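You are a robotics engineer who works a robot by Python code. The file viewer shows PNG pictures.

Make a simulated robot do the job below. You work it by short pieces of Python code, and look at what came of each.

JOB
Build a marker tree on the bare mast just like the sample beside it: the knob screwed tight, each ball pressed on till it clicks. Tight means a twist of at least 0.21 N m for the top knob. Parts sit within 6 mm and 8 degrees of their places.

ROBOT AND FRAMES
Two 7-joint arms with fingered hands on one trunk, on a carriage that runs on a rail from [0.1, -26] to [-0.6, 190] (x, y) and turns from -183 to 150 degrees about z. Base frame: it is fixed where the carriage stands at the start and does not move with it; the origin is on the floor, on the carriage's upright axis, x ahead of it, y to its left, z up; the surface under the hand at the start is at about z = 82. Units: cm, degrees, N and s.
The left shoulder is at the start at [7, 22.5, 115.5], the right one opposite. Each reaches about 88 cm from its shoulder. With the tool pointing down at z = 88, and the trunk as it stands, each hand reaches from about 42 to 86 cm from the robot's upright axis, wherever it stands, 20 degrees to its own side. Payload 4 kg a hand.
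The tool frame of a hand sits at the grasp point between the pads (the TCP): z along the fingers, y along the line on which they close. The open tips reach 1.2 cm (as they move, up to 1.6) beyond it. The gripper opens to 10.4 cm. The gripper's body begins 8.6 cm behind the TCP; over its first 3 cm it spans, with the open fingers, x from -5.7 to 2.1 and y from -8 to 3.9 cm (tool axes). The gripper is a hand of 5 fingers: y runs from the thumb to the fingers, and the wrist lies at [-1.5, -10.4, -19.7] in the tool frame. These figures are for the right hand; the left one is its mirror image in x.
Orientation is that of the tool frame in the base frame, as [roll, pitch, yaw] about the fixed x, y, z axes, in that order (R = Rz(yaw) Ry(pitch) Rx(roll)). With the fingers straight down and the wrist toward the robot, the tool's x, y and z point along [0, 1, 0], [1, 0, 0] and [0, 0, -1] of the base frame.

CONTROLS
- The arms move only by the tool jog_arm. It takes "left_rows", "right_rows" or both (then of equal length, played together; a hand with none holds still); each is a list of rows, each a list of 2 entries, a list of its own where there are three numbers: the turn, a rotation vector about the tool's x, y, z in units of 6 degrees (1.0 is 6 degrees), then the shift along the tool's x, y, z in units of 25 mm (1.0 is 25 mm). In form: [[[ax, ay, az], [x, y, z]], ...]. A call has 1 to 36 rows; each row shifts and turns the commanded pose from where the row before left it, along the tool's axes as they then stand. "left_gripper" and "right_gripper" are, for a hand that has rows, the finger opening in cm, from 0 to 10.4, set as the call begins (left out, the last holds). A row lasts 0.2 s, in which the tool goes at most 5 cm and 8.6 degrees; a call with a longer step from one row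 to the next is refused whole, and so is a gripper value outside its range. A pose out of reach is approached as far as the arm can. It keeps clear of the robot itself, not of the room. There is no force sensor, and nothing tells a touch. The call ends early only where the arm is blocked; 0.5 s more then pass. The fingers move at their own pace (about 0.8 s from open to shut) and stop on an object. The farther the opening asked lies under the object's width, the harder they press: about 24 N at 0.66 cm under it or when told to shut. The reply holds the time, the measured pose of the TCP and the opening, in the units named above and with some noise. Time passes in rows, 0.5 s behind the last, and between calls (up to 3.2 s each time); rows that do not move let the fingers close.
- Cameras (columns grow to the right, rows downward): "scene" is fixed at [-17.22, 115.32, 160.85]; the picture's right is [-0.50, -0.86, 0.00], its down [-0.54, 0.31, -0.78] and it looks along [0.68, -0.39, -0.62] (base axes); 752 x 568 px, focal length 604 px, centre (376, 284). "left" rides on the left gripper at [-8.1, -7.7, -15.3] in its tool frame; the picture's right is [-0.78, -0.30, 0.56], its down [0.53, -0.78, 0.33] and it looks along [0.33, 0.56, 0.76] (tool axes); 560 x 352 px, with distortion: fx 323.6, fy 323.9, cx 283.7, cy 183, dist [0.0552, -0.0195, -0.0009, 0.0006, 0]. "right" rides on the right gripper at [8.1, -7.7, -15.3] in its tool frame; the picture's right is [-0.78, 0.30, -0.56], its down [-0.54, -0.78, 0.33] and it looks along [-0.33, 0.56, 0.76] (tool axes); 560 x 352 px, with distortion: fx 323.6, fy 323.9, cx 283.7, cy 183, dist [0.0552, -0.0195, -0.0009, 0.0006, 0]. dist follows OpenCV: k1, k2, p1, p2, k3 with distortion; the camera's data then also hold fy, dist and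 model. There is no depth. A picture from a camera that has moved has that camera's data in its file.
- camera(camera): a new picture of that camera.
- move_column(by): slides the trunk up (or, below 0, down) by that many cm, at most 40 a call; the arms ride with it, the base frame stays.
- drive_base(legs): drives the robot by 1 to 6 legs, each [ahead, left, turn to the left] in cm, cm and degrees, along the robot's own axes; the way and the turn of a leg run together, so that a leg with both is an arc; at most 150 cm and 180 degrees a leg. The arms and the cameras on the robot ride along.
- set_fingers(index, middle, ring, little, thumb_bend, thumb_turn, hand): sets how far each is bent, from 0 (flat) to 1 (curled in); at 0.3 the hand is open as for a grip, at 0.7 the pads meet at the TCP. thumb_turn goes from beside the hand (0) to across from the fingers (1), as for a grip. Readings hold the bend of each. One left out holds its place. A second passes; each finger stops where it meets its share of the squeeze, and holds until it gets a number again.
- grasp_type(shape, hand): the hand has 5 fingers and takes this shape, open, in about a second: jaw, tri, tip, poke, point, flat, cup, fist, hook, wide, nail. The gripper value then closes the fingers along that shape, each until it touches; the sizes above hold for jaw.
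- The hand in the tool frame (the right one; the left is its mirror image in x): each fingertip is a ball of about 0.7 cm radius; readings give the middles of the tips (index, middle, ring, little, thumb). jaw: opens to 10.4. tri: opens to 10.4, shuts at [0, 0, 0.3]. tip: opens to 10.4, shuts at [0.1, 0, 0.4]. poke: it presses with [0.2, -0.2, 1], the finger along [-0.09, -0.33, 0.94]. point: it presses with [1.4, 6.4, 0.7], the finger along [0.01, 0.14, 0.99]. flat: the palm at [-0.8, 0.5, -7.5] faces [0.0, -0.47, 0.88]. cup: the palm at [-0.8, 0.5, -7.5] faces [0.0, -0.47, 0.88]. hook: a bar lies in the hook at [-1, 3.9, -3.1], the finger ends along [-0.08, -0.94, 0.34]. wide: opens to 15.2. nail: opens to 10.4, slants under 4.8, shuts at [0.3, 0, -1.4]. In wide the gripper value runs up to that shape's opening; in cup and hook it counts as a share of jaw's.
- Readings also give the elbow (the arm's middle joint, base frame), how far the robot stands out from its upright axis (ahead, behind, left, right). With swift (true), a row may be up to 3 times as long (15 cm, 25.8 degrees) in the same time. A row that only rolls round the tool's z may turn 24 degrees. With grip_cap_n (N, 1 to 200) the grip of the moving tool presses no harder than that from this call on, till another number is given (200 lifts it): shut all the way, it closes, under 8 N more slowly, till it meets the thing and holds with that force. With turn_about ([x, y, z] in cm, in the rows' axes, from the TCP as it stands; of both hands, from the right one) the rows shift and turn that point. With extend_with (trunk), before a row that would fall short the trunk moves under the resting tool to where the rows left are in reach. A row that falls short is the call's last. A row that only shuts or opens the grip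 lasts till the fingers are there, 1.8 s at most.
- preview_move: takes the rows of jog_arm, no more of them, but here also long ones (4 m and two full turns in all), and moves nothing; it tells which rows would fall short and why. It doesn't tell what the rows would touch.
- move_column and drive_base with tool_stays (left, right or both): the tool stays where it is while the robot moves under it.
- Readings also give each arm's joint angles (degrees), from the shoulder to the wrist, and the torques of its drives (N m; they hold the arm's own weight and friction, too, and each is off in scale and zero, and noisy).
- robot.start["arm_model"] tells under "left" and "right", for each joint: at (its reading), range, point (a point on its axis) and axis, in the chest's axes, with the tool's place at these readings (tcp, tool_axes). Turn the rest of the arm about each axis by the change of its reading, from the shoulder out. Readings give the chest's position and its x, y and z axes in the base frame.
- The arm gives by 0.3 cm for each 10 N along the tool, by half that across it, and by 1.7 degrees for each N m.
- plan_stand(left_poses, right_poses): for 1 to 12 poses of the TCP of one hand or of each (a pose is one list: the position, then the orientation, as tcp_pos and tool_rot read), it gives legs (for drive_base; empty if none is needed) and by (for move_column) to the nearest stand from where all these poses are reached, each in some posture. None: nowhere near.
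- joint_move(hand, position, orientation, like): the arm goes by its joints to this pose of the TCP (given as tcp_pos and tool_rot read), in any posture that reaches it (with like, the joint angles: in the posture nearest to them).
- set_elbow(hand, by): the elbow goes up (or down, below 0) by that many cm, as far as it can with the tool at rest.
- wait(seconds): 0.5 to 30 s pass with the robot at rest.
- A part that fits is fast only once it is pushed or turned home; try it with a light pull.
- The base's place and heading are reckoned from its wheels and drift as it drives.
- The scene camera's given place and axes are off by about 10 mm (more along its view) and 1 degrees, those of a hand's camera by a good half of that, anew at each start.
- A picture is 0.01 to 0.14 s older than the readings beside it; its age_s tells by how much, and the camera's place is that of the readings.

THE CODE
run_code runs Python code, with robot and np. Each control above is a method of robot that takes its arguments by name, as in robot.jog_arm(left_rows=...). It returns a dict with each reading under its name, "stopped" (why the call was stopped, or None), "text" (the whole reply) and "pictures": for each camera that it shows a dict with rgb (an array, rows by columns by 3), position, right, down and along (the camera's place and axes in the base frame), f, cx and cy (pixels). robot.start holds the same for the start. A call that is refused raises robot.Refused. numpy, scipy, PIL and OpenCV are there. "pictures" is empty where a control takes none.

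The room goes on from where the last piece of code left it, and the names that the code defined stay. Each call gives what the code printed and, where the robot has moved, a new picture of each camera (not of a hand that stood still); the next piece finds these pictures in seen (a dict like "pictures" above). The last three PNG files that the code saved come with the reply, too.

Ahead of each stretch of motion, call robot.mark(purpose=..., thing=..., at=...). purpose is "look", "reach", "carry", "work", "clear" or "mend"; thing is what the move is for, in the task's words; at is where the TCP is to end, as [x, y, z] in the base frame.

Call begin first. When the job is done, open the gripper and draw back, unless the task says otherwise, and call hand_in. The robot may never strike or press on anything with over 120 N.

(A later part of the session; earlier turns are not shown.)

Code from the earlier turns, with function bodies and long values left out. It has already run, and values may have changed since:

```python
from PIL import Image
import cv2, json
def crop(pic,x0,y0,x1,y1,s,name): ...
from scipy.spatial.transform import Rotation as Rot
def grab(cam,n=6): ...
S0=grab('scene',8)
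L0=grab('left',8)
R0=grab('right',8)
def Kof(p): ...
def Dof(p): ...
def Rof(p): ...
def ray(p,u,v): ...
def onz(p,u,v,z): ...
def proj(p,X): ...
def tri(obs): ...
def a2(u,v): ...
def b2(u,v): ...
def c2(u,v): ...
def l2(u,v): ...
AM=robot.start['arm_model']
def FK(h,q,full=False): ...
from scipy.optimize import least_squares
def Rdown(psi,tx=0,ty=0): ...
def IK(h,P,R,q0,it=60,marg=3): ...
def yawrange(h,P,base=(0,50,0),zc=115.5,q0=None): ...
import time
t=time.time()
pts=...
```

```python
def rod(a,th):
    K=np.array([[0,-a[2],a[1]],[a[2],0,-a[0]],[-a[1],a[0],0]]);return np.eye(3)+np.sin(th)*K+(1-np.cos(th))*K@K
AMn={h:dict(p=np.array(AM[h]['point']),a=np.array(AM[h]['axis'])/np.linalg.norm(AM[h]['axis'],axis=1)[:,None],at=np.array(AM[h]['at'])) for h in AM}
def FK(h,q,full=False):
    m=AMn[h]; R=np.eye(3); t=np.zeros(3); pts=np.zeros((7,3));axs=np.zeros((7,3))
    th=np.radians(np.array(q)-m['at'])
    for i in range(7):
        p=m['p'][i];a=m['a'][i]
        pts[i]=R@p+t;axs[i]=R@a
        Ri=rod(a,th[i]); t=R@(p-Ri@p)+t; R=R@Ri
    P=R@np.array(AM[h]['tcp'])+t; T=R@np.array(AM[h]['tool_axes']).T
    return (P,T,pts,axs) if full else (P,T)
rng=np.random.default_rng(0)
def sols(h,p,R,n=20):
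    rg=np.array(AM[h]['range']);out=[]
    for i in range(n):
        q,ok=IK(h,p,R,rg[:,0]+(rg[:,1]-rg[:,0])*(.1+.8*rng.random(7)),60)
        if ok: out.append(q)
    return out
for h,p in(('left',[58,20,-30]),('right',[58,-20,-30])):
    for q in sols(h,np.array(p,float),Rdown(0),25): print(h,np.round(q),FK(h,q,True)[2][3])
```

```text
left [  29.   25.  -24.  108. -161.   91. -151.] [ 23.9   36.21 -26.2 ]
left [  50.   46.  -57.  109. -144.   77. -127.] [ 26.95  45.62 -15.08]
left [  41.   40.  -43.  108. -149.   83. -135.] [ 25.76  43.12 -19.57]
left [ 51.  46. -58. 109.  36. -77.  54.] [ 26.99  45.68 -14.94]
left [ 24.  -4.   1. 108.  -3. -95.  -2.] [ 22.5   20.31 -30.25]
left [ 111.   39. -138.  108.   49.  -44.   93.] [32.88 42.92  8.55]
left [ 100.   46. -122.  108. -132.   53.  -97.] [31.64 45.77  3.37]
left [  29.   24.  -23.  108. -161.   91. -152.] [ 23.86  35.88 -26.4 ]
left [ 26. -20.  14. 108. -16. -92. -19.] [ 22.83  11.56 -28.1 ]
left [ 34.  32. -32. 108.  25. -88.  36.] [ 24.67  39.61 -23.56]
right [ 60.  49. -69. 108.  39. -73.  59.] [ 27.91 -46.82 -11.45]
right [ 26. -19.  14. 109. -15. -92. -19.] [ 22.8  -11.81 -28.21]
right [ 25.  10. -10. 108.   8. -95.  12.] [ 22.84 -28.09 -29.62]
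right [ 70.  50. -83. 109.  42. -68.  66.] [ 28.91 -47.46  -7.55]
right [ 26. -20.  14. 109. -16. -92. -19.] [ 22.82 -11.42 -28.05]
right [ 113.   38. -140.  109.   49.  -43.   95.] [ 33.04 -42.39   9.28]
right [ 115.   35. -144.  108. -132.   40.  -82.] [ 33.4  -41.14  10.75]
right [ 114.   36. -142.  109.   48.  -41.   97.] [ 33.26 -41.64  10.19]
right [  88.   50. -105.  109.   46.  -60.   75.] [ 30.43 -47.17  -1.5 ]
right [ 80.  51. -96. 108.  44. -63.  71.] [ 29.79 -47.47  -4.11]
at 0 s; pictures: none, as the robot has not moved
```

```python
QN=[41,40,-43,108,31,-83,45]
def yawrange(h,P,base=(0,50,0),zc=115.5,tx=0,ty=0):
    Rb=Rot.from_euler('z',base[2],degrees=True).as_matrix()
    p=Rb.T@(np.array(P,float)-[base[0],base[1],zc])
    sh=np.array([7,22.5 if h=='left' else -22.5]); a0=int(round((np.degrees(np.arctan2(p[1]-sh[1],p[0]-sh[0]))+base[2])/10)*10)
    q,ok=IK(h,p,Rb.T@Rdown(a0,tx,ty),QN,100)
    out=[]
    for sg in(-1,1):
        qq=q.copy();last=None
        for a in range(0,270,10):
            qq,ok=IK(h,p,Rb.T@Rdown(a0+sg*a,tx,ty),qq,40)
            if not ok:break
            last=a0+sg*a
        out.append(last)
    return out
for by,zc in ((45,115.5),(60,115.5),(45,105),(60,105),(60,125)):
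  print('base y',by,zc)
  for n,P_ in pts.items(): print('  ',n,yawrange('left',P_,(0,by,0),zc),yawrange('right',P_,(0,by,0),zc))
```

```text
base y 45 115.5
   mast_lo [-200, 110] [-100, 210]
   mast_hi [-160, 100] [-130, 170]
   red1 [-110, 110] [-10, 80]
   red2 [-180, 150] [None, None]
   g1 [-180, 130] [10, 80]
   g2 [-140, 170] [None, None]
   y1 [-90, 140] [None, None]
   y2 [-70, 140] [None, None]
   w2 [-210, 140] [None, None]
   b1 [-270, 50] [-20, 270]
base y 60 115.5
   mast_lo [-120, 30] [-110, 210]
   mast_hi [-120, 30] [-130, 190]
   red1 [-100, 80] [-70, 100]
   red2 [-200, 120] [-30, 110]
   g1 [-160, 70] [-70, 120]
   g2 [-190, 130] [None, None]
   y1 [-120, 140] [20, 60]
   y2 [-130, 170] [None, None]
   w2 [None, None] [None, None]
   b1 [-260, 20] [None, None]
base y 45 105
   mast_lo [-190, 120] [-120, 210]
   mast_hi [-140, 80] [-100, 150]
   red1 [-120, 120] [-20, 80]
   red2 [-180, 150] [None, None]
   g1 [-190, 140] [10, 90]
   g2 [-140, 170] [None, None]
   y1 [-100, 150] [None, None]
   y2 [-70, 150] [None, None]
   w2 [-210, 170] [None, None]
   b1 [None, None] [-70, 270]
base y 60 105
   mast_lo [-130, 30] [-120, 210]
   mast_hi [-110, 20] [-110, 140]
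   red1 [-110, 80] [-80, 110]
   red2 [-200, 130] [-40, 120]
   g1 [-170, 130] [-70, 130]
   g2 [-190, 140] [50, 60]
   y1 [-130, 140] [10, 70]
   y2 [-140, 160] [None, None]
   w2 [None, None] [None, None]
   b1 [-260, 60] [None, None]
base y 60 125
   mast_lo [-110, 20] [-100, 200]
   mast_hi [-130, 30] [-130, 210]
   red1 [-90, 60] [-60, 90]
   red2 [-150, 110] [-20, 100]
   g1 [-130, 120] [-50, 110]
   g2 [-180, 190] [None, None]
   y1 [-100, 120] [None, None]
   y2 [-100, 150] [None, None]
   w2 [-110, 100] [None, None]
   b1 [-260, 40] [-80, 270]
at 0 s; pictures: none, as the robot has not moved
```

```python
st=robot.start
def pose(r,h): return np.array(r[h+'_tcp_pos'],float),Rot.from_euler('xyz',r[h+'_tool_rot'],degrees=True).as_matrix()
def tipsW(r,h):
    p,R=pose(r,h); return np.array(r[h+'_fingertips'])@R.T+p
from PIL import ImageDraw
def show(pic,box,s,name,pts=None,lines=None,gain=1,grid=None):
    x0,y0,x1,y1=[int(round(b)) for b in box]
    a=np.clip(np.array(pic['rgb'],float)*gain,0,255).astype(np.uint8)
    im=Image.fromarray(a).crop((x0,y0,x1,y1)).resize((int((x1-x0)*s),int((y1-y0)*s)),Image.BICUBIC)
    d=ImageDraw.Draw(im); f=lambda q:((q[0]+.5-x0)*s,(q[1]+.5-y0)*s)
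    if grid:
        for u in range((x0//grid+1)*grid,x1,grid): d.line([f((u,y0-1)),f((u,y0+1))],fill=(0,255,255)); d.text(f((u,y0+1)),str(u),fill=(0,255,255))
        for v in range((y0//grid+1)*grid,y1,grid): d.line([f((x0-1,v)),f((x0+1,v))],fill=(0,255,255)); d.text(f((x0+1,v)),str(v),fill=(0,255,255))
    if lines is not None:
        for L in lines: d.line([f(q) for q in L],fill=(0,255,255),width=1)
    if pts is not None:
        for i,q in enumerate(pts):
            x,y=f(q); d.line([x-5,y,x+5,y],fill=(255,0,255)); d.line([x,y-5,x,y+5],fill=(255,0,255)); d.text((x+4,y+4),str(i),fill=(255,0,255))
    if name: im.save(name)
    return im
show(S0,(560,30,720,240),6,'a.png',np.r_[proj(S0,tipsW(st,'left')),proj(S0,tipsW(st,'right'))],gain=1.6)
show(L0,(160,100,360,352),5,'b.png',proj(L0,tipsW(st,'left')),gain=1.3)
show(R0,(220,110,420,352),5,'c.png',proj(R0,tipsW(st,'right')),gain=1.5)
```

```text
at 0 s; pictures: a.png, b.png, c.png
```

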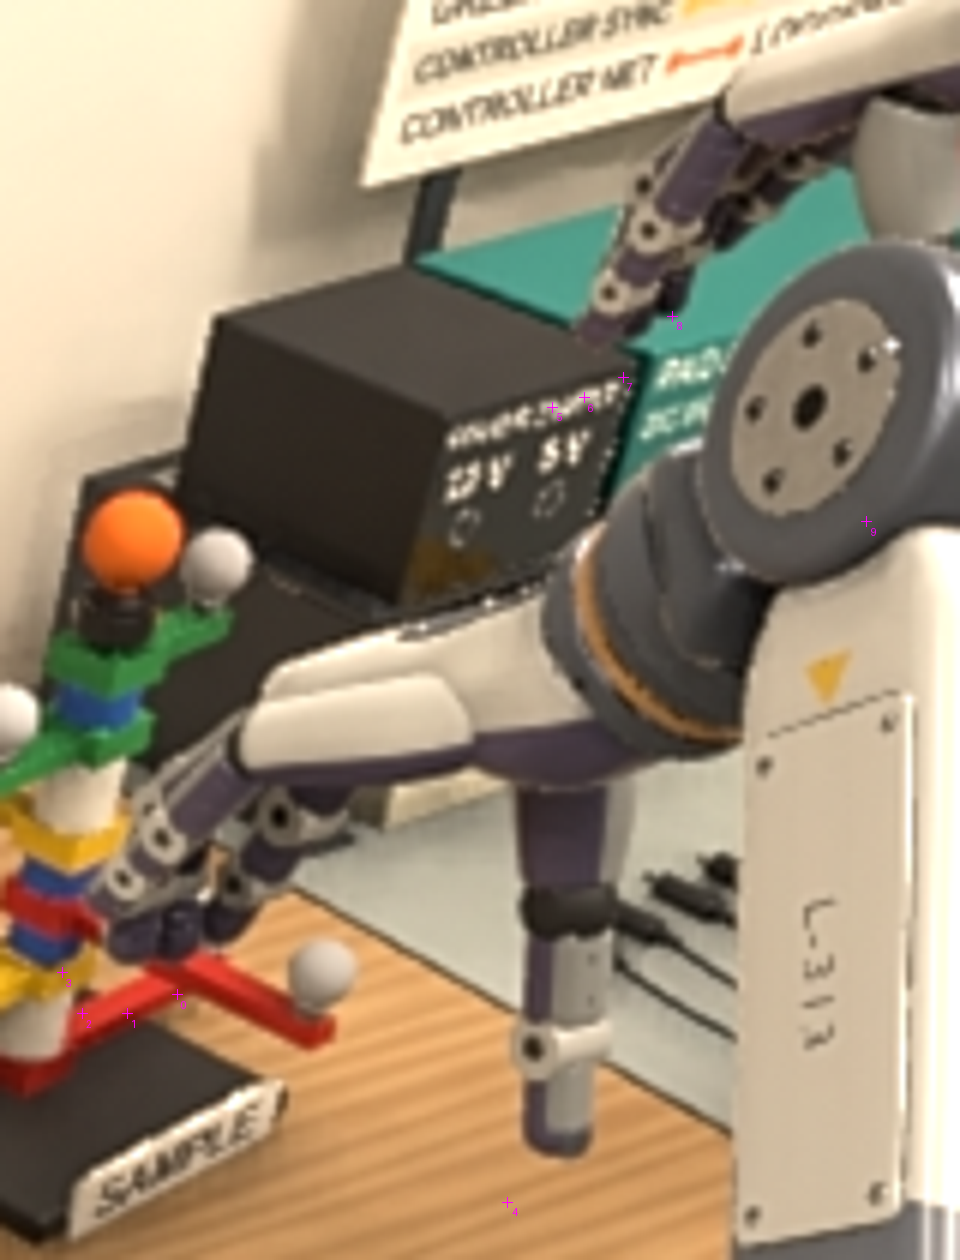

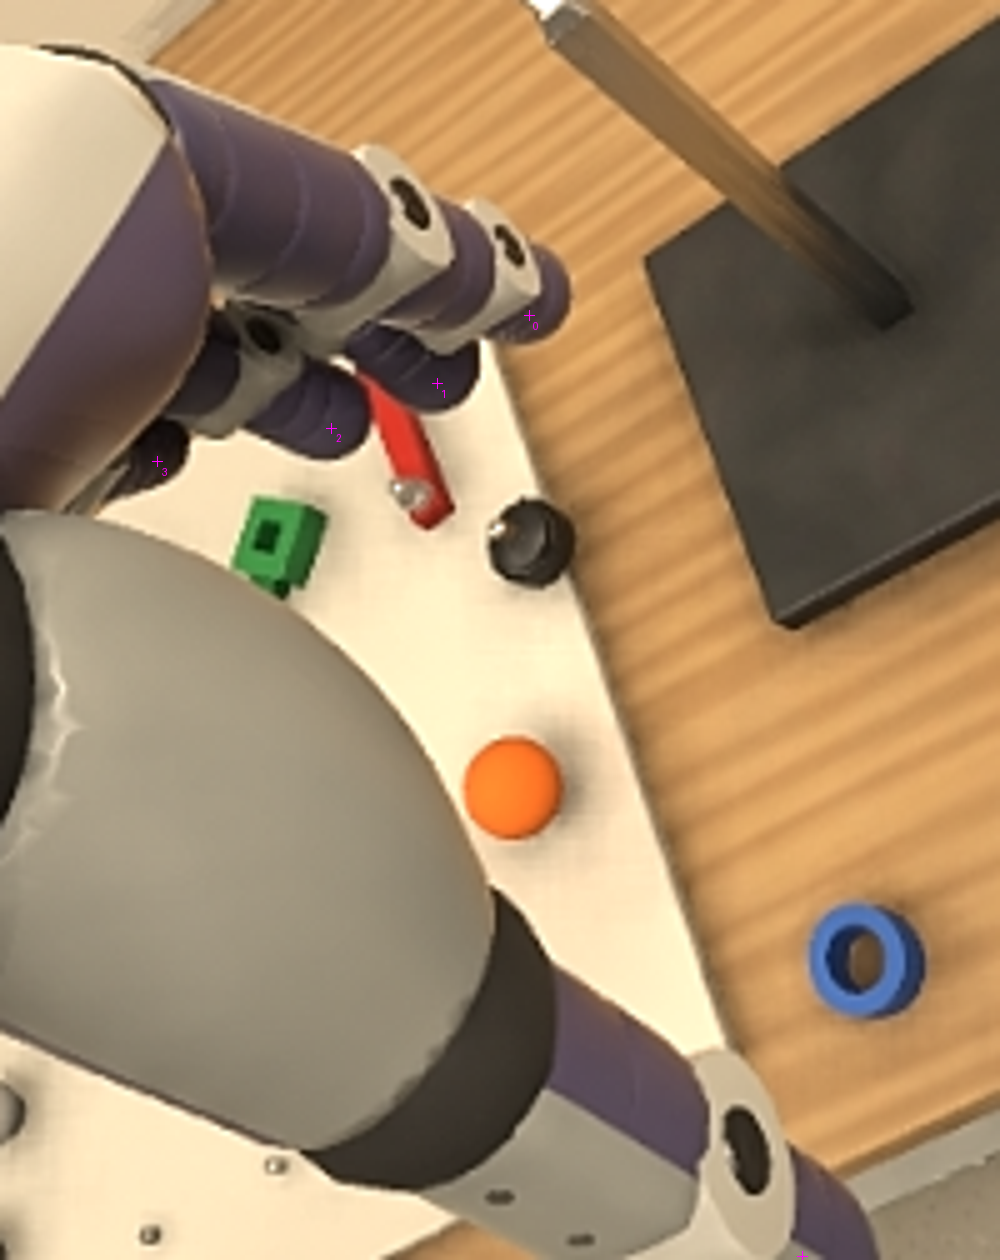

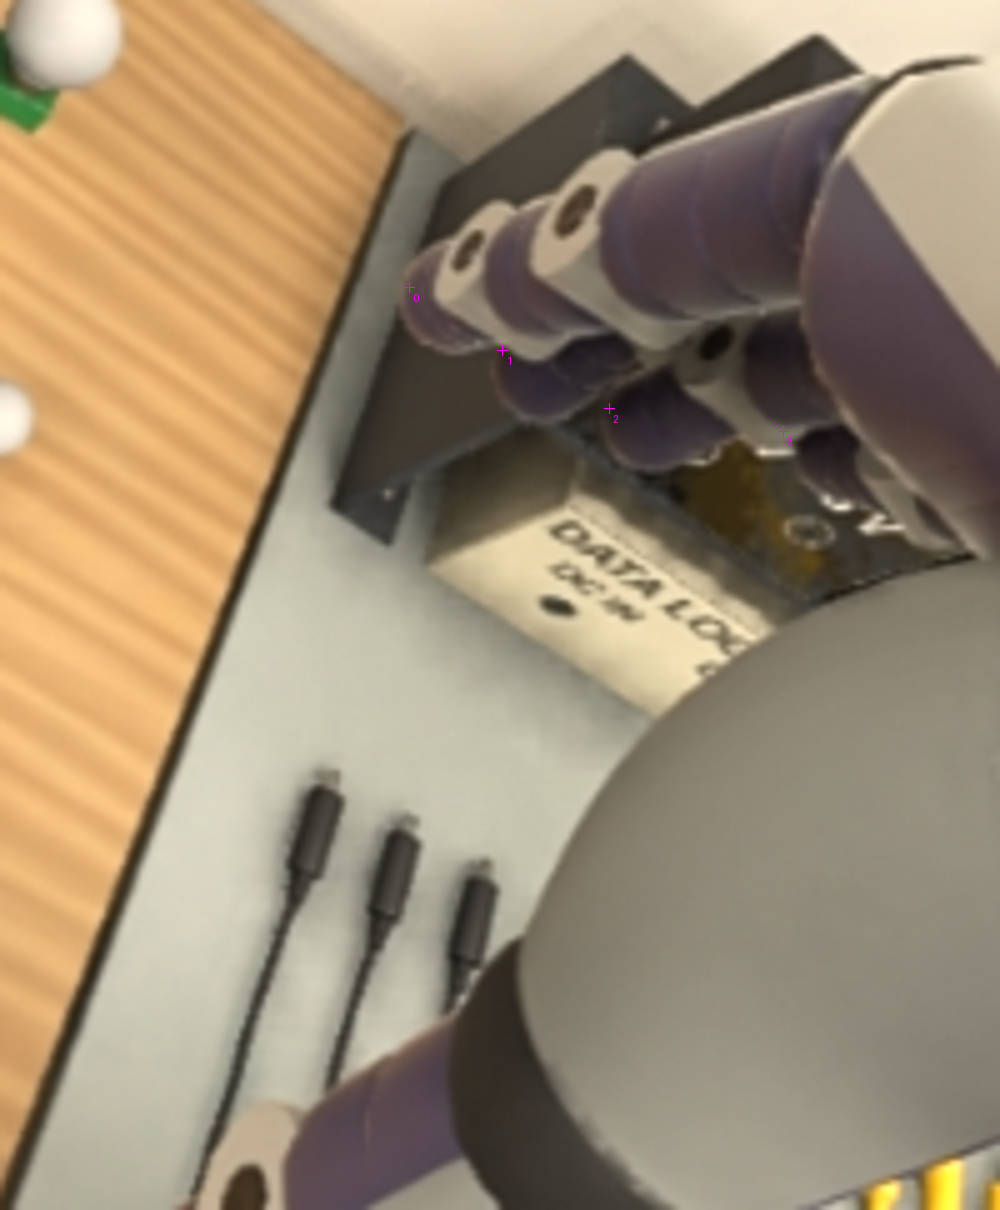

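```python
# ---- bundle adjustment framework ----
CAL={c:np.zeros(6) for c in('scene','left','right')}   # shift (cam axes, cm), rotvec (deg)
VIEWS={}; OBS=[]; FIX={}; LM={}; ZPRI={}; STAND={0:np.zeros(3)}; VN={}
def addview(name,p,cam,stand=0):
    p['cam']=cam;p['stand']=stand;p['name']=name;VIEWS[name]=p;return p
def orth(R):
    u,s,vt=np.linalg.svd(R);return u@vt
def campose(p,cal=None,vn=None,stand=None):
    cal=CAL[p['cam']] if cal is None else cal
    R=orth(Rof(p)); o=np.array(p['position'],float)+R.T@cal[:3]
    R=Rot.from_rotvec(np.radians(cal[3:])).as_matrix()@R
    if vn is not None:
        o=o+vn[:3]; R=R@Rot.from_rotvec(np.radians(vn[3:])).as_matrix()
    return o,R
def pr(p,X,o,R):
    c=(np.atleast_2d(X)-o)@R.T; x=c[:,0]/c[:,2];y=c[:,1]/c[:,2];k1,k2,p1,p2,k3=Dof(p);r2=x*x+y*y;f=1+k1*r2+k2*r2*r2+k3*r2**3
    return np.c_[p['f']*(x*f+2*p1*x*y+p2*(r2+2*x*x))+p['cx'],p.get('fy',p['f'])*(y*f+p1*(r2+2*y*y)+2*p2*x*y)+p['cy']]
def proj(p,X): return pr(p,np.array(X,float),*campose(p))
def ray(p,u,v):
    o,R=campose(p);q=cv2.undistortPoints(np.array([[[u,v]]],float),Kof(p),Dof(p))[0,0]
    d=R.T@np.array([q[0],q[1],1.]); return o,d/np.linalg.norm(d)
def onz(p,u,v,z):
    o,d=ray(p,u,v); return o+d*(z-o[2])/d[2]
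def tri(obs):
    A=np.zeros((3,3));b=np.zeros(3)
    for p,u,v in obs:
        o,d=ray(p,u,v);M=np.eye(3)-np.outer(d,d);A+=M;b+=M@o
    X=np.linalg.solve(A,b)
    return X,[np.round(proj(p,X)[0]-[u,v],1) for p,u,v in obs]
addview('S0',S0,'scene');addview('L0',L0,'left');addview('R0',R0,'right')
def ob(view,name,uv,sig=0.5): OBS.append((view,name,np.array(uv,float),sig))
def cz(x0,y0,s): return lambda u,v:(x0+u/s-.5,y0+v/s-.5)
f=cz(560,30,6);tl=tipsW(st,'left');tr_=tipsW(st,'right')
for i in range(5): FIX['tl%d'%i]=tl[i];FIX['tr%d'%i]=tr_[i]
for n,q in(('tl4',(557,1128)),('tl0',(226,920)),('tl1',(178,937)),('tl2',(133,937)),('tr0',(597,332))): ob('S0',n,f(*q),1.2)
f=cz(160,100,5)
for n,q in(('tl0',(520,292)),('tl1',(432,362)),('tl2',(325,412))): ob('L0',n,f(*q),1.5)
f=cz(220,110,5)
for n,q in(('tr0',(451,303)),('tr1',(541,373)),('tr2',(651,423))): ob('R0',n,f(*q),1.5)
for n,(s,r) in dict(s_orange=((794,180),(806,200)),s_gR=((877,204),(1014,431)),s_gL=((665,359),(442,199)),s_yL=((562,625),(231,383)),s_rF=((982,613),(397,947)),s_c1=((700,868),(97,785))).items():
    ob('S0',n,b2(*s),.4);ob('R0',n,c2(*r),.5)
for n,s,l in[('mtop',(462,583),(318,122)),('bc0',(82,1028),(445,410)),('bc1',(335,1265),(574,765)),('bc2',(684,1132),(1030,525))]:
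    ob('S0',n,b2(*s),.5);ob('L0',n,l2(*l),.5)
ob('S0','orange',a2(1068,345),.3);ob('L0','orange',l2(313,937),.3);ob('S0','b1',a2(1333,417),.4);ob('L0','b1',l2(657,1110),.4)
ob('S0','g1hub',a2(767,232),.4);ob('L0','g1hub',l2(67,686),.5)
ob('L0','s_yL',(387.5,15.5),.7)
def BA(verbose=True,use=None):
    O=[o for o in OBS if use is None or o[0] in use]
    names=sorted({o[1] for o in O if o[1] not in FIX}); names=[n for n in names if sum(o[1]==n for o in O)>1]
    O=[o for o in O if o[1] in FIX or o[1] in names]
    vs=sorted({o[0] for o in O if VIEWS[o[0]]['cam']!='scene'})
    for n in names:
        if n not in LM: LM[n]=tri([(VIEWS[o[0]],*o[2]) for o in O if o[1]==n])[0]
    x0=np.r_[CAL['scene'],CAL['left'],CAL['right'],np.zeros(6*len(vs)),np.array([LM[n] for n in names]).ravel()]
    byv={}
    for o in O: byv.setdefault(o[0],[]).append(o)
    def res(x,det=False):
        cal=dict(scene=x[:6],left=x[6:12],right=x[12:18]);vn=x[18:18+6*len(vs)].reshape(-1,6);X=dict(zip(names,x[18+6*len(vs):].reshape(-1,3)));X.update(FIX)
        r=[cal['scene']/[1,1,1.5,1,1,1],cal['left']/.5,cal['right']/.5,(vn/np.array([.03,.03,.03,.07,.07,.07])).ravel()];D=[]
        for v,os_ in byv.items():
            p=VIEWS[v];e=pr(p,np.array([X[o[1]] for o in os_]),*campose(p,cal[p['cam']],vn[vs.index(v)] if v in vs else None))-np.array([o[2] for o in os_])
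            r.append((e/np.array([o[3] for o in os_])[:,None]).ravel());D+=[(v,o[1],ee) for o,ee in zip(os_,e)]
        return D if det else np.concatenate(r)
    s=least_squares(res,x0,loss='soft_l1',f_scale=2.0);x=s.x
    CAL.update(scene=x[:6],left=x[6:12],right=x[12:18]);LM.update(zip(names,x[18+6*len(vs):].reshape(-1,3)))
    sd=np.sqrt(np.diag(np.linalg.inv(s.jac.T@s.jac)))
    if verbose:
        print(CAL,'cost',s.cost,len(s.fun));print('sd',sd[:18])
        for i,n in enumerate(names):print(n,LM[n],sd[18+6*len(vs)+3*i:][:3])
        print([(a,b,np.round(c,1).tolist()) for a,b,c in res(x,True) if np.abs(c).max()>.9])
BA()
PX=dict(red1hub=(775,102,1.4),red1stud=(910,203,2.2),red2hub=(695,381,1.4),red2stud=(580,232,2.2),g1hub=(767,232,1.4),g1st=(750,290,2.2),g2hub=(421,491,1.4),g2st=(367,405,2.2),y1hub=(401,292,1.4),y1st=(552,333,2.2),y2hub=(183,528,1.4),y2st=(235,382,2.2),
  knob=(1022,240,1),orange=(1068,345,2),b1=(1333,415,1.4),b2=(445,620,1.6),b3=(175,680,1.4),w1=(302,832,3.5),w2=(476,857,3.3),ball1=(709,457,1.6),ball2=(575,562,1.6),ball3=(590,647,1.6),ball4=(590,768,1.6),ball5=(391,780,1.8),ball6=(1015,497,1.8),m1=(45,408,0),m2=(865,106,0),m3=(1263,483,0),m4=(322,925,0),tc=(305,1020,-.2))
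zm=LM['b1'][2]-1.4
print(zm)
for n,(u,v,z) in PX.items():print(n,onz(S0,*a2(u,v),zm+z))
```

```text
{'scene': array([-0.98,  0.55, -0.76,  0.8 ,  0.31, -0.25]), 'left': array([-0.02,  0.18,  0.33,  0.22, -0.2 ,  0.06]), 'right': array([-0.48, -0.17,  0.36, -0.21,  0.07, -0.23])} cost 6.182830010460707 106
sd [0.53 0.48 0.86 0.3  0.31 0.28 0.17 0.15 0.22 0.35 0.37 0.25 0.2  0.18 0.33 0.43 0.44 0.34]
b1 [37.3  52.07 83.38] [0.21 0.21 0.26]
bc0 [61.78 49.81 83.45] [0.31 0.24 0.35]
bc1 [47.32 50.39 83.46] [0.23 0.22 0.3 ]
bc2 [46.58 35.65 83.33] [0.22 0.16 0.33]
g1hub [61.   68.09 84.29] [0.33 0.34 0.34]
mtop [ 54.14  42.8  103.07] [0.18 0.11 0.17]
orange [46.49 60.42 84.53] [0.23 0.26 0.27]
s_c1 [57.81 24.15 83.49] [0.31 0.23 0.4 ]
s_gL [ 65.35  23.13 100.76] [0.26 0.19 0.27]
s_gR [ 66.6   12.24 103.61] [0.29 0.18 0.29]
s_orange [ 66.01  17.69 106.04] [0.26 0.17 0.25]
s_rF [54.58 16.37 93.72] [0.24 0.19 0.31]
s_yL [64.97 26.14 90.88] [0.31 0.21 0.34]
[('R0', 'tr1', [0.4, -1.0])]
81.97692110115752
red1hub [71.08 61.45 83.38]
red1stud [59.41 60.62 84.18]
red2hub [54.33 76.07 83.38]
red2stud [65.87 76.02 84.18]
g1hub [61.94 67.51 83.38]
g1st [57.79 71.   84.18]
g2hub [54.35 90.15 83.38]
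g2st [59.85 90.24 84.18]
y1hub [67.13 85.28 83.38]
y1st [59.91 80.67 84.18]
y2hub [ 57.62 100.1   83.38]
y2st [64.38 94.89 84.18]
knob [55.29 56.55 82.98]
orange [46.97 60.01 83.98]
b1 [37.45 51.98 83.38]
b2 [46.81 92.53 83.58]
b3 [ 49.69 103.44  83.38]
w1 [ 38.47 102.27  85.48]
w2 [34.28 97.06 85.28]
ball1 [49.5  78.13 83.58]
ball2 [46.94 86.29 83.58]
ball3 [42.42 87.97 83.58]
ball4 [36.94 90.89 83.58]
ball5 [40.25 97.97 83.78]
ball6 [40.32 67.85 83.78]
m1 [ 69.62 102.66  81.98]
m2 [69.86 56.42 81.98]
m3 [36.68 56.52 81.98]
m4 [ 36.73 102.61  81.98]
tc [ 33.41 104.73  81.78]
at 0 s; pictures: none, as the robot has not moved
```

```python
def u2(a): return np.array([np.cos(np.radians(a)),np.sin(np.radians(a)),0])
def armpose(h,hub,dirn,d,z):
    P=np.array([hub[0],hub[1],z])+d*u2(dirn); psi=dirn-90 if h=='left' else dirn+90
    return P,(psi+180)%360-180
def reach(h,P,psi,base,zc,tx=0,ty=0):
    Rb=Rot.from_euler('z',base[2],degrees=True).as_matrix()
    p=Rb.T@(np.array(P,float)-[base[0],base[1],zc])
    sh=np.array([7,22.5 if h=='left' else -22.5]); a0=np.degrees(np.arctan2(p[1]-sh[1],p[0]-sh[0]))+base[2]
    q=np.array(QN,float)
    for a in np.linspace(a0,psi,max(2,int(abs(psi-a0)/30)+2)): q,ok=IK(h,p,Rb.T@Rdown(a,tx,ty),q,25,marg=5)
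    return ok,q
M=(54.2,42.8)
ARM=dict(red1=((70.5,61.8),184,4.5),red2=((53.8,76.3),0,4.5),g1=((61.3,67.9),140,3.4),g2=((53.9,90.3),1,3.4),y1=((66.6,85.4),212.5,4.5),y2=((57.1,100.2),-37.5,4.5))
t=time.time()
for by,hd in((60,0),(68,0),(75,0),(68,-15),(75,-15),(82,-15),(82,-30),(60,15)):
    s='%d %d: '%(by,hd)
    for h in('left','right'):
        s+='\n    '+h+' '
        for n,(hub,dr,d) in ARM.items():
            P_,psi=armpose(h,hub,dr,d,83.6)
            s+=n+':'+''.join('Y' if reach(h,P_,psi,(0,by,hd),zc)[0] else '.' for zc in(100,108,116))+' '
        for dr in(-92.5,-2.5,87.5,177.5):
            s+=' M%d:'%dr
            for z in(106,88):
                P_,psi=armpose(h,M,dr,4.5,z)
                s+=''.join('Y' if reach(h,P_,psi,(0,by,hd),zc)[0] else '.' for zc in(108,116,124))+'/'
    print(s)
print(time.time()-t)
```

```text
60 0: 
    left red1:... red2:YYY g1:YYY g2:YYY y1:YYY y2:.Y.  M-92:.../.../ M-2:YYY/YYY/ M87:YYY/YYY/ M177:.../.../
    right red1:... red2:YYY g1:... g2:... y1:... y2:...  M-92:YYY/YYY/ M-2:YYY/YYY/ M87:.YY/YYY/ M177:YYY/YY./
68 0: 
    left red1:... red2:YYY g1:YYY g2:YYY y1:YY. y2:YYY  M-92:.../.../ M-2:.../.../ M87:YYY/YYY/ M177:.../.../
    right red1:YY. red2:YYY g1:... g2:YYY y1:... y2:...  M-92:YYY/YYY/ M-2:YYY/YYY/ M87:.YY/YYY/ M177:YYY/YYY/
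75 0: 
    left red1:... red2:YYY g1:YY. g2:YYY y1:.YY y2:YYY  M-92:.../.../ M-2:.../.../ M87:.../.../ M177:.../.../
    right red1:YYY red2:YYY g1:... g2:YYY y1:YY. y2:YYY  M-92:YYY/YYY/ M-2:YYY/YYY/ M87:..Y/YYY/ M177:YYY/YYY/
68 -15: 
    left red1:YY. red2:YYY g1:YYY g2:YYY y1:YY. y2:YYY  M-92:.../.../ M-2:YYY/YYY/ M87:YYY/YYY/ M177:.../.../
    right red1:... red2:YYY g1:... g2:... y1:... y2:...  M-92:YYY/YYY/ M-2:YYY/YYY/ M87:.../YY./ M177:YYY/YY./
75 -15: 
    left red1:... red2:YYY g1:YYY g2:YYY y1:Y.. y2:YYY  M-92:.../.../ M-2:.YY/YYY/ M87:YYY/YYY/ M177:.../.../
    right red1:... red2:YYY g1:... g2:... y1:... y2:...  M-92:YYY/YYY/ M-2:YYY/YYY/ M87:.../.Y./ M177:YYY/YYY/
82 -15: 
    left red1:... red2:YYY g1:YY. g2:YYY y1:Y.. y2:YYY  M-92:.../.../ M-2:.../.../ M87:.../.../ M177:.../.../
    right red1:YYY red2:YYY g1:... g2:YYY y1:... y2:...  M-92:YYY/YYY/ M-2:.YY/YY./ M87:.../.../ M177:YYY/YYY/
82 -30: 
    left red1:... red2:YYY g1:YYY g2:YYY y1:... y2:YYY  M-92:.../.../ M-2:YYY/YYY/ M87:YYY/YYY/ M177:.../.../
    right red1:... red2:... g1:... g2:... y1:... y2:...  M-92:YYY/YYY/ M-2:.../.../ M87:.../.../ M177:YYY/YYY/
60 15: 
    left red1:... red2:YYY g1:YYY g2:YYY y1:... y2:...  M-92:.../.../ M-2:.../.../ M87:.YY/YY./ M177:.../.../
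    right red1:YY. red2:YYY g1:... g2:YYY y1:... y2:YY.  M-92:YYY/YYY/ M-2:YYY/YYY/ M87:.YY/YYY/ M177:YYY/.../
24.93886971473694
at 0 s; pictures: none, as the robot has not moved
```

```python
need=[('right','red1'),('right','g2'),('left','g1'),('left','y1'),('left','y2')]
for by in(62,65,68,71,74):
  for hd in(5,0,-4,-8):
    s='%d %d: '%(by,hd)
    for h,n in need:
        hub,dr,d=ARM[n];P_,psi=armpose(h,hub,dr,d,83.6)
        s+=h[0]+n+':'+''.join('Y' if reach(h,P_,psi,(0,by,hd),zc)[0] else '.' for zc in(100,108,116))+' '
    for h,dr in(('left',-2.5),('left',87.5),('right',177.5)):
        s+=' %sM%d:'%(h[0],dr)
        for z in(106,92):
            P_,psi=armpose(h,M,dr,4.0,z)
            s+=''.join('Y' if reach(h,P_,psi,(0,by,hd),zc)[0] else '.' for zc in(108,116,124))+'/'
    print(s)
for h,dr in(('left',-2.5),('left',87.5),('right',177.5),('right',-92.5)):
  P_,psi=armpose(h,M,dr,4.0,106);print(h,dr,reach(h,P_,psi,(0,66,0),116))
```

```text
62 5: rred1:YY. rg2:YY. lg1:YYY ly1:YY. ly2:...  lM-2:..Y/YY./ lM87:YYY/YYY/ rM177:YYY/YYY/
62 0: rred1:... rg2:... lg1:YYY ly1:YY. ly2:YYY  lM-2:YYY/YYY/ lM87:YYY/YYY/ rM177:YYY/YYY/
62 -4: rred1:... rg2:... lg1:YYY ly1:YYY ly2:YYY  lM-2:YYY/YYY/ lM87:YYY/YYY/ rM177:YYY/YYY/
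62 -8: rred1:... rg2:... lg1:YYY ly1:YYY ly2:YYY  lM-2:YYY/YYY/ lM87:YYY/YYY/ rM177:YYY/YYY/
65 5: rred1:YY. rg2:YYY lg1:YYY ly1:YY. ly2:YY.  lM-2:.../.../ lM87:YYY/YYY/ rM177:YYY/YYY/
65 0: rred1:YYY rg2:... lg1:YYY ly1:YY. ly2:YYY  lM-2:.YY/YYY/ lM87:YYY/YYY/ rM177:YYY/YYY/
65 -4: rred1:... rg2:... lg1:YYY ly1:YY. ly2:YYY  lM-2:YYY/YYY/ lM87:YYY/YYY/ rM177:YYY/YYY/
65 -8: rred1:... rg2:... lg1:YYY ly1:YYY ly2:YYY  lM-2:YYY/YYY/ lM87:YYY/YYY/ rM177:YYY/YYY/
68 5: rred1:YY. rg2:YYY lg1:YYY ly1:.Y. ly2:YYY  lM-2:.../.../ lM87:.../.../ rM177:YYY/YYY/
68 0: rred1:YY. rg2:YYY lg1:YYY ly1:YY. ly2:YYY  lM-2:.../.../ lM87:YYY/YYY/ rM177:YYY/YYY/
68 -4: rred1:YYY rg2:... lg1:YYY ly1:YY. ly2:YYY  lM-2:.YY/YYY/ lM87:YYY/YYY/ rM177:YYY/YYY/
68 -8: rred1:... rg2:... lg1:YYY ly1:YY. ly2:YYY  lM-2:YYY/YYY/ lM87:YYY/YYY/ rM177:YYY/YYY/
71 5: rred1:YY. rg2:YYY lg1:YYY ly1:.Y. ly2:YYY  lM-2:.../.../ lM87:.../.../ rM177:YYY/YYY/
71 0: rred1:YY. rg2:YYY lg1:YYY ly1:YY. ly2:YYY  lM-2:.../.../ lM87:.../.../ rM177:YYY/YYY/
71 -4: rred1:YYY rg2:YYY lg1:YYY ly1:YY. ly2:YYY  lM-2:.../.../ lM87:YYY/YYY/ rM177:YYY/YYY/
71 -8: rred1:YY. rg2:... lg1:YYY ly1:YY. ly2:YYY  lM-2:.YY/YYY/ lM87:YYY/YYY/ rM177:YYY/YYY/
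74 5: rred1:YYY rg2:YYY lg1:YYY ly1:... ly2:YYY  lM-2:.../.../ lM87:.../.../ rM177:YYY/YYY/
74 0: rred1:YYY rg2:YYY lg1:YY. ly1:.YY ly2:YYY  lM-2:.../.../ lM87:.../.../ rM177:YYY/YYY/
74 -4: rred1:YYY rg2:YYY lg1:YY. ly1:YY. ly2:YYY  lM-2:.../.../ lM87:.../.../ rM177:YYY/YYY/
74 -8: rred1:YYY rg2:YYY lg1:YY. ly1:YY. ly2:YYY  lM-2:.../.../ lM87:YYY/YYY/ rM177:YYY/YYY/
left -2.5 (True, array([ 98.93, -18.  , -85.44,  31.67, 118.34, -70.77, -44.82]))
left 87.5 (True, array([  78.05,  -18.  ,  -57.74,   73.88,   27.82, -107.73,   63.51]))
right 177.5 (True, array([ 124.45,   31.82, -118.05,  102.62,  100.03, -109.92,  151.85]))
right -92.5 (True, array([  57.98,   47.9 ,  -29.  ,  116.43,   52.55, -105.92,   41.72]))
at 0 s; pictures: none, as the robot has not moved
```

```python
def eul(R): return Rot.from_matrix(R).as_euler('xyz',degrees=True)
def PS(h,hub,dr,d,z):
    P_,psi=armpose(h,hub,dr,d,z); return [float(x) for x in np.r_[P_,eul(Rdown(psi))]]
Lp=[PS('left',ARM[n][0],ARM[n][1],ARM[n][2],83.6) for n in('g1','y1','y2')]+[PS('left',M,dr,4,z) for dr,z in((-2.5,106),(-2.5,94),(87.5,106),(87.5,89))]
Rp=[PS('right',ARM[n][0],ARM[n][1],ARM[n][2],83.6) for n in('red1','red2','g2')]+[PS('right',M,dr,4,z) for dr,z in((-92.5,106),(-92.5,84.5),(177.5,106),(177.5,92))]
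for kw in(dict(left_poses=Lp),dict(right_poses=Rp),dict(left_poses=Lp,right_poses=Rp)):
    try: print(robot.plan_stand(**kw)['text'])
    except Exception as e: print(e)
```

```text
legs: [[-0.2, 60.32, 0.0], [0.0, 0.0, -30.0]]
by: 0.0
legs: [[-0.23, 67.82, 0.0], [0.0, 0.0, 30.0]]
by: 0.0
legs: None
by: None
at 0 s; pictures: scene
```

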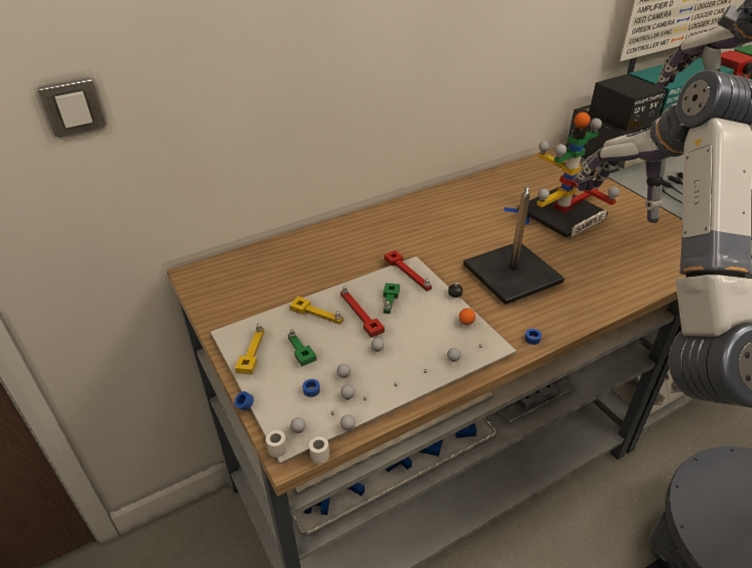

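```python
LAST={}
def keep(r):
    for k,v in r.items():
        if k not in('pictures','text'): LAST[k]=v
    return r
keep(robot.start)
robot.mark(purpose='reach',thing='first red arm',at=[58.3,76.3,83.6])
r=keep(robot.drive_base(legs=[[-0.2,66,0]]));print(r['text'])
```

```text
t: 4.0
left_tcp_pos: [33.72, 108.4, 110.77]
left_tool_rot: [179.9, 0.0, 90.0]
left_opening: 10.37
left_shape: jaw
left_bend: [0.3, 0.3, 0.3, 0.3, 0.3, 0.97]
left_fingertips: [[-0.6, 5.81, 0.27], [1.15, 5.89, 0.38], [2.78, 6.03, -0.02], [4.32, 5.72, -1.89], [-0.06, -5.87, 0.16]]
left_joint angles: [-20.9, 72.5, 68.3, 131.2, 89.1, -103.0, 25.4]
left_joint torques: [4.93, 9.37, 5.61, -1.52, -0.4, 1.08, 0.02]
left_elbow: [4.63, 121.5, 107.35]
right_tcp_pos: [51.27, 72.84, 114.69]
right_tool_rot: [179.9, -0.1, 89.9]
right_opening: 10.34
right_shape: jaw
right_bend: [0.3, 0.3, 0.3, 0.3, 0.3, 0.97]
right_fingertips: [[0.58, 5.83, 0.34], [-1.13, 5.94, 0.38], [-2.8, 5.86, -0.05], [-4.28, 5.74, -1.91], [-0.04, -5.82, 0.2]]
right_joint angles: [107.3, 8.2, -76.6, 93.8, 70.8, -101.2, 81.5]
right_joint torques: [15.4, 0.91, 7.45, -1.84, -0.76, 0.11, -0.09]
right_elbow: [39.03, 40.19, 125.98]
trunk travel left (down, up): [-65.0, 29.0]
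robot x, y, heading: [0.04, 66.08, -0.1]
stands out: [59.2, 22.8, 146.2, 113.8]
chest position: [-0.21, 65.86, 115.54]
chest axes: [[1.0, 0.0017, 0.0], [-0.0017, 1.0, -0.0006], [0.0, 0.0006, 1.0]]
at 4 s; pictures: scene, right, left
```

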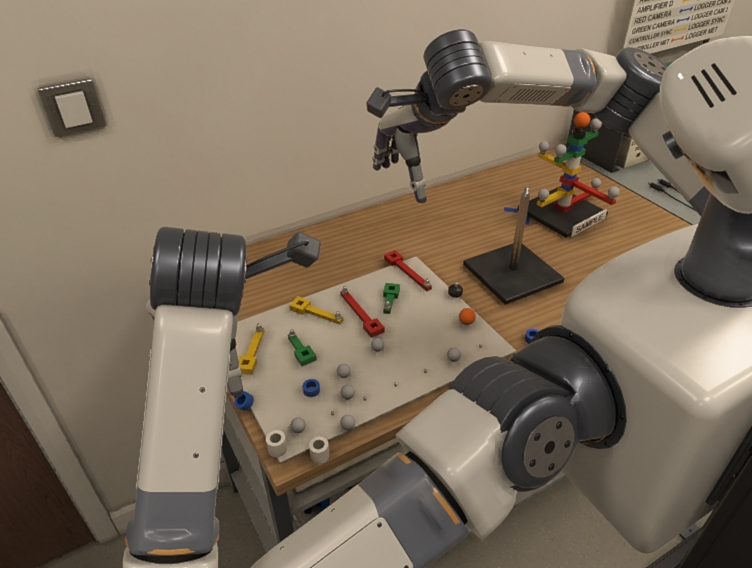

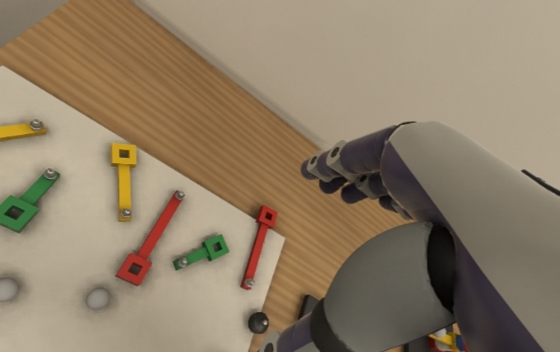

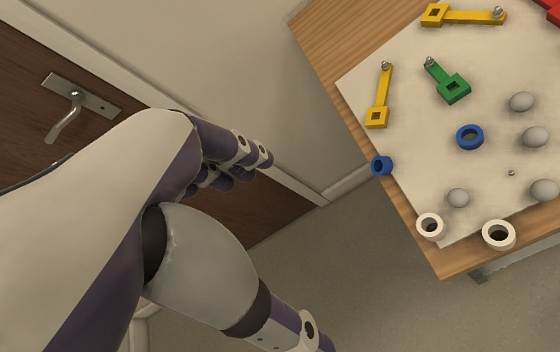

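```python
S1=addview('S1',grab('scene',6),'scene');L1=addview('L1',grab('left',6),'left',1);R1=addview('R1',grab('right',6),'right',1)
show(R1,(0,100,300,345),4.5,'a.png')
show(L1,(320,0,560,290),4.5,'b.png')
show(S1,(360,130,440,210),10,'c.png',proj(S1,tipsW(LAST,'right')),gain=1.4)
T1={h:tipsW(LAST,h) for h in('left','right')}
```

```text
at 4 s; pictures: a.png, b.png, c.png
```

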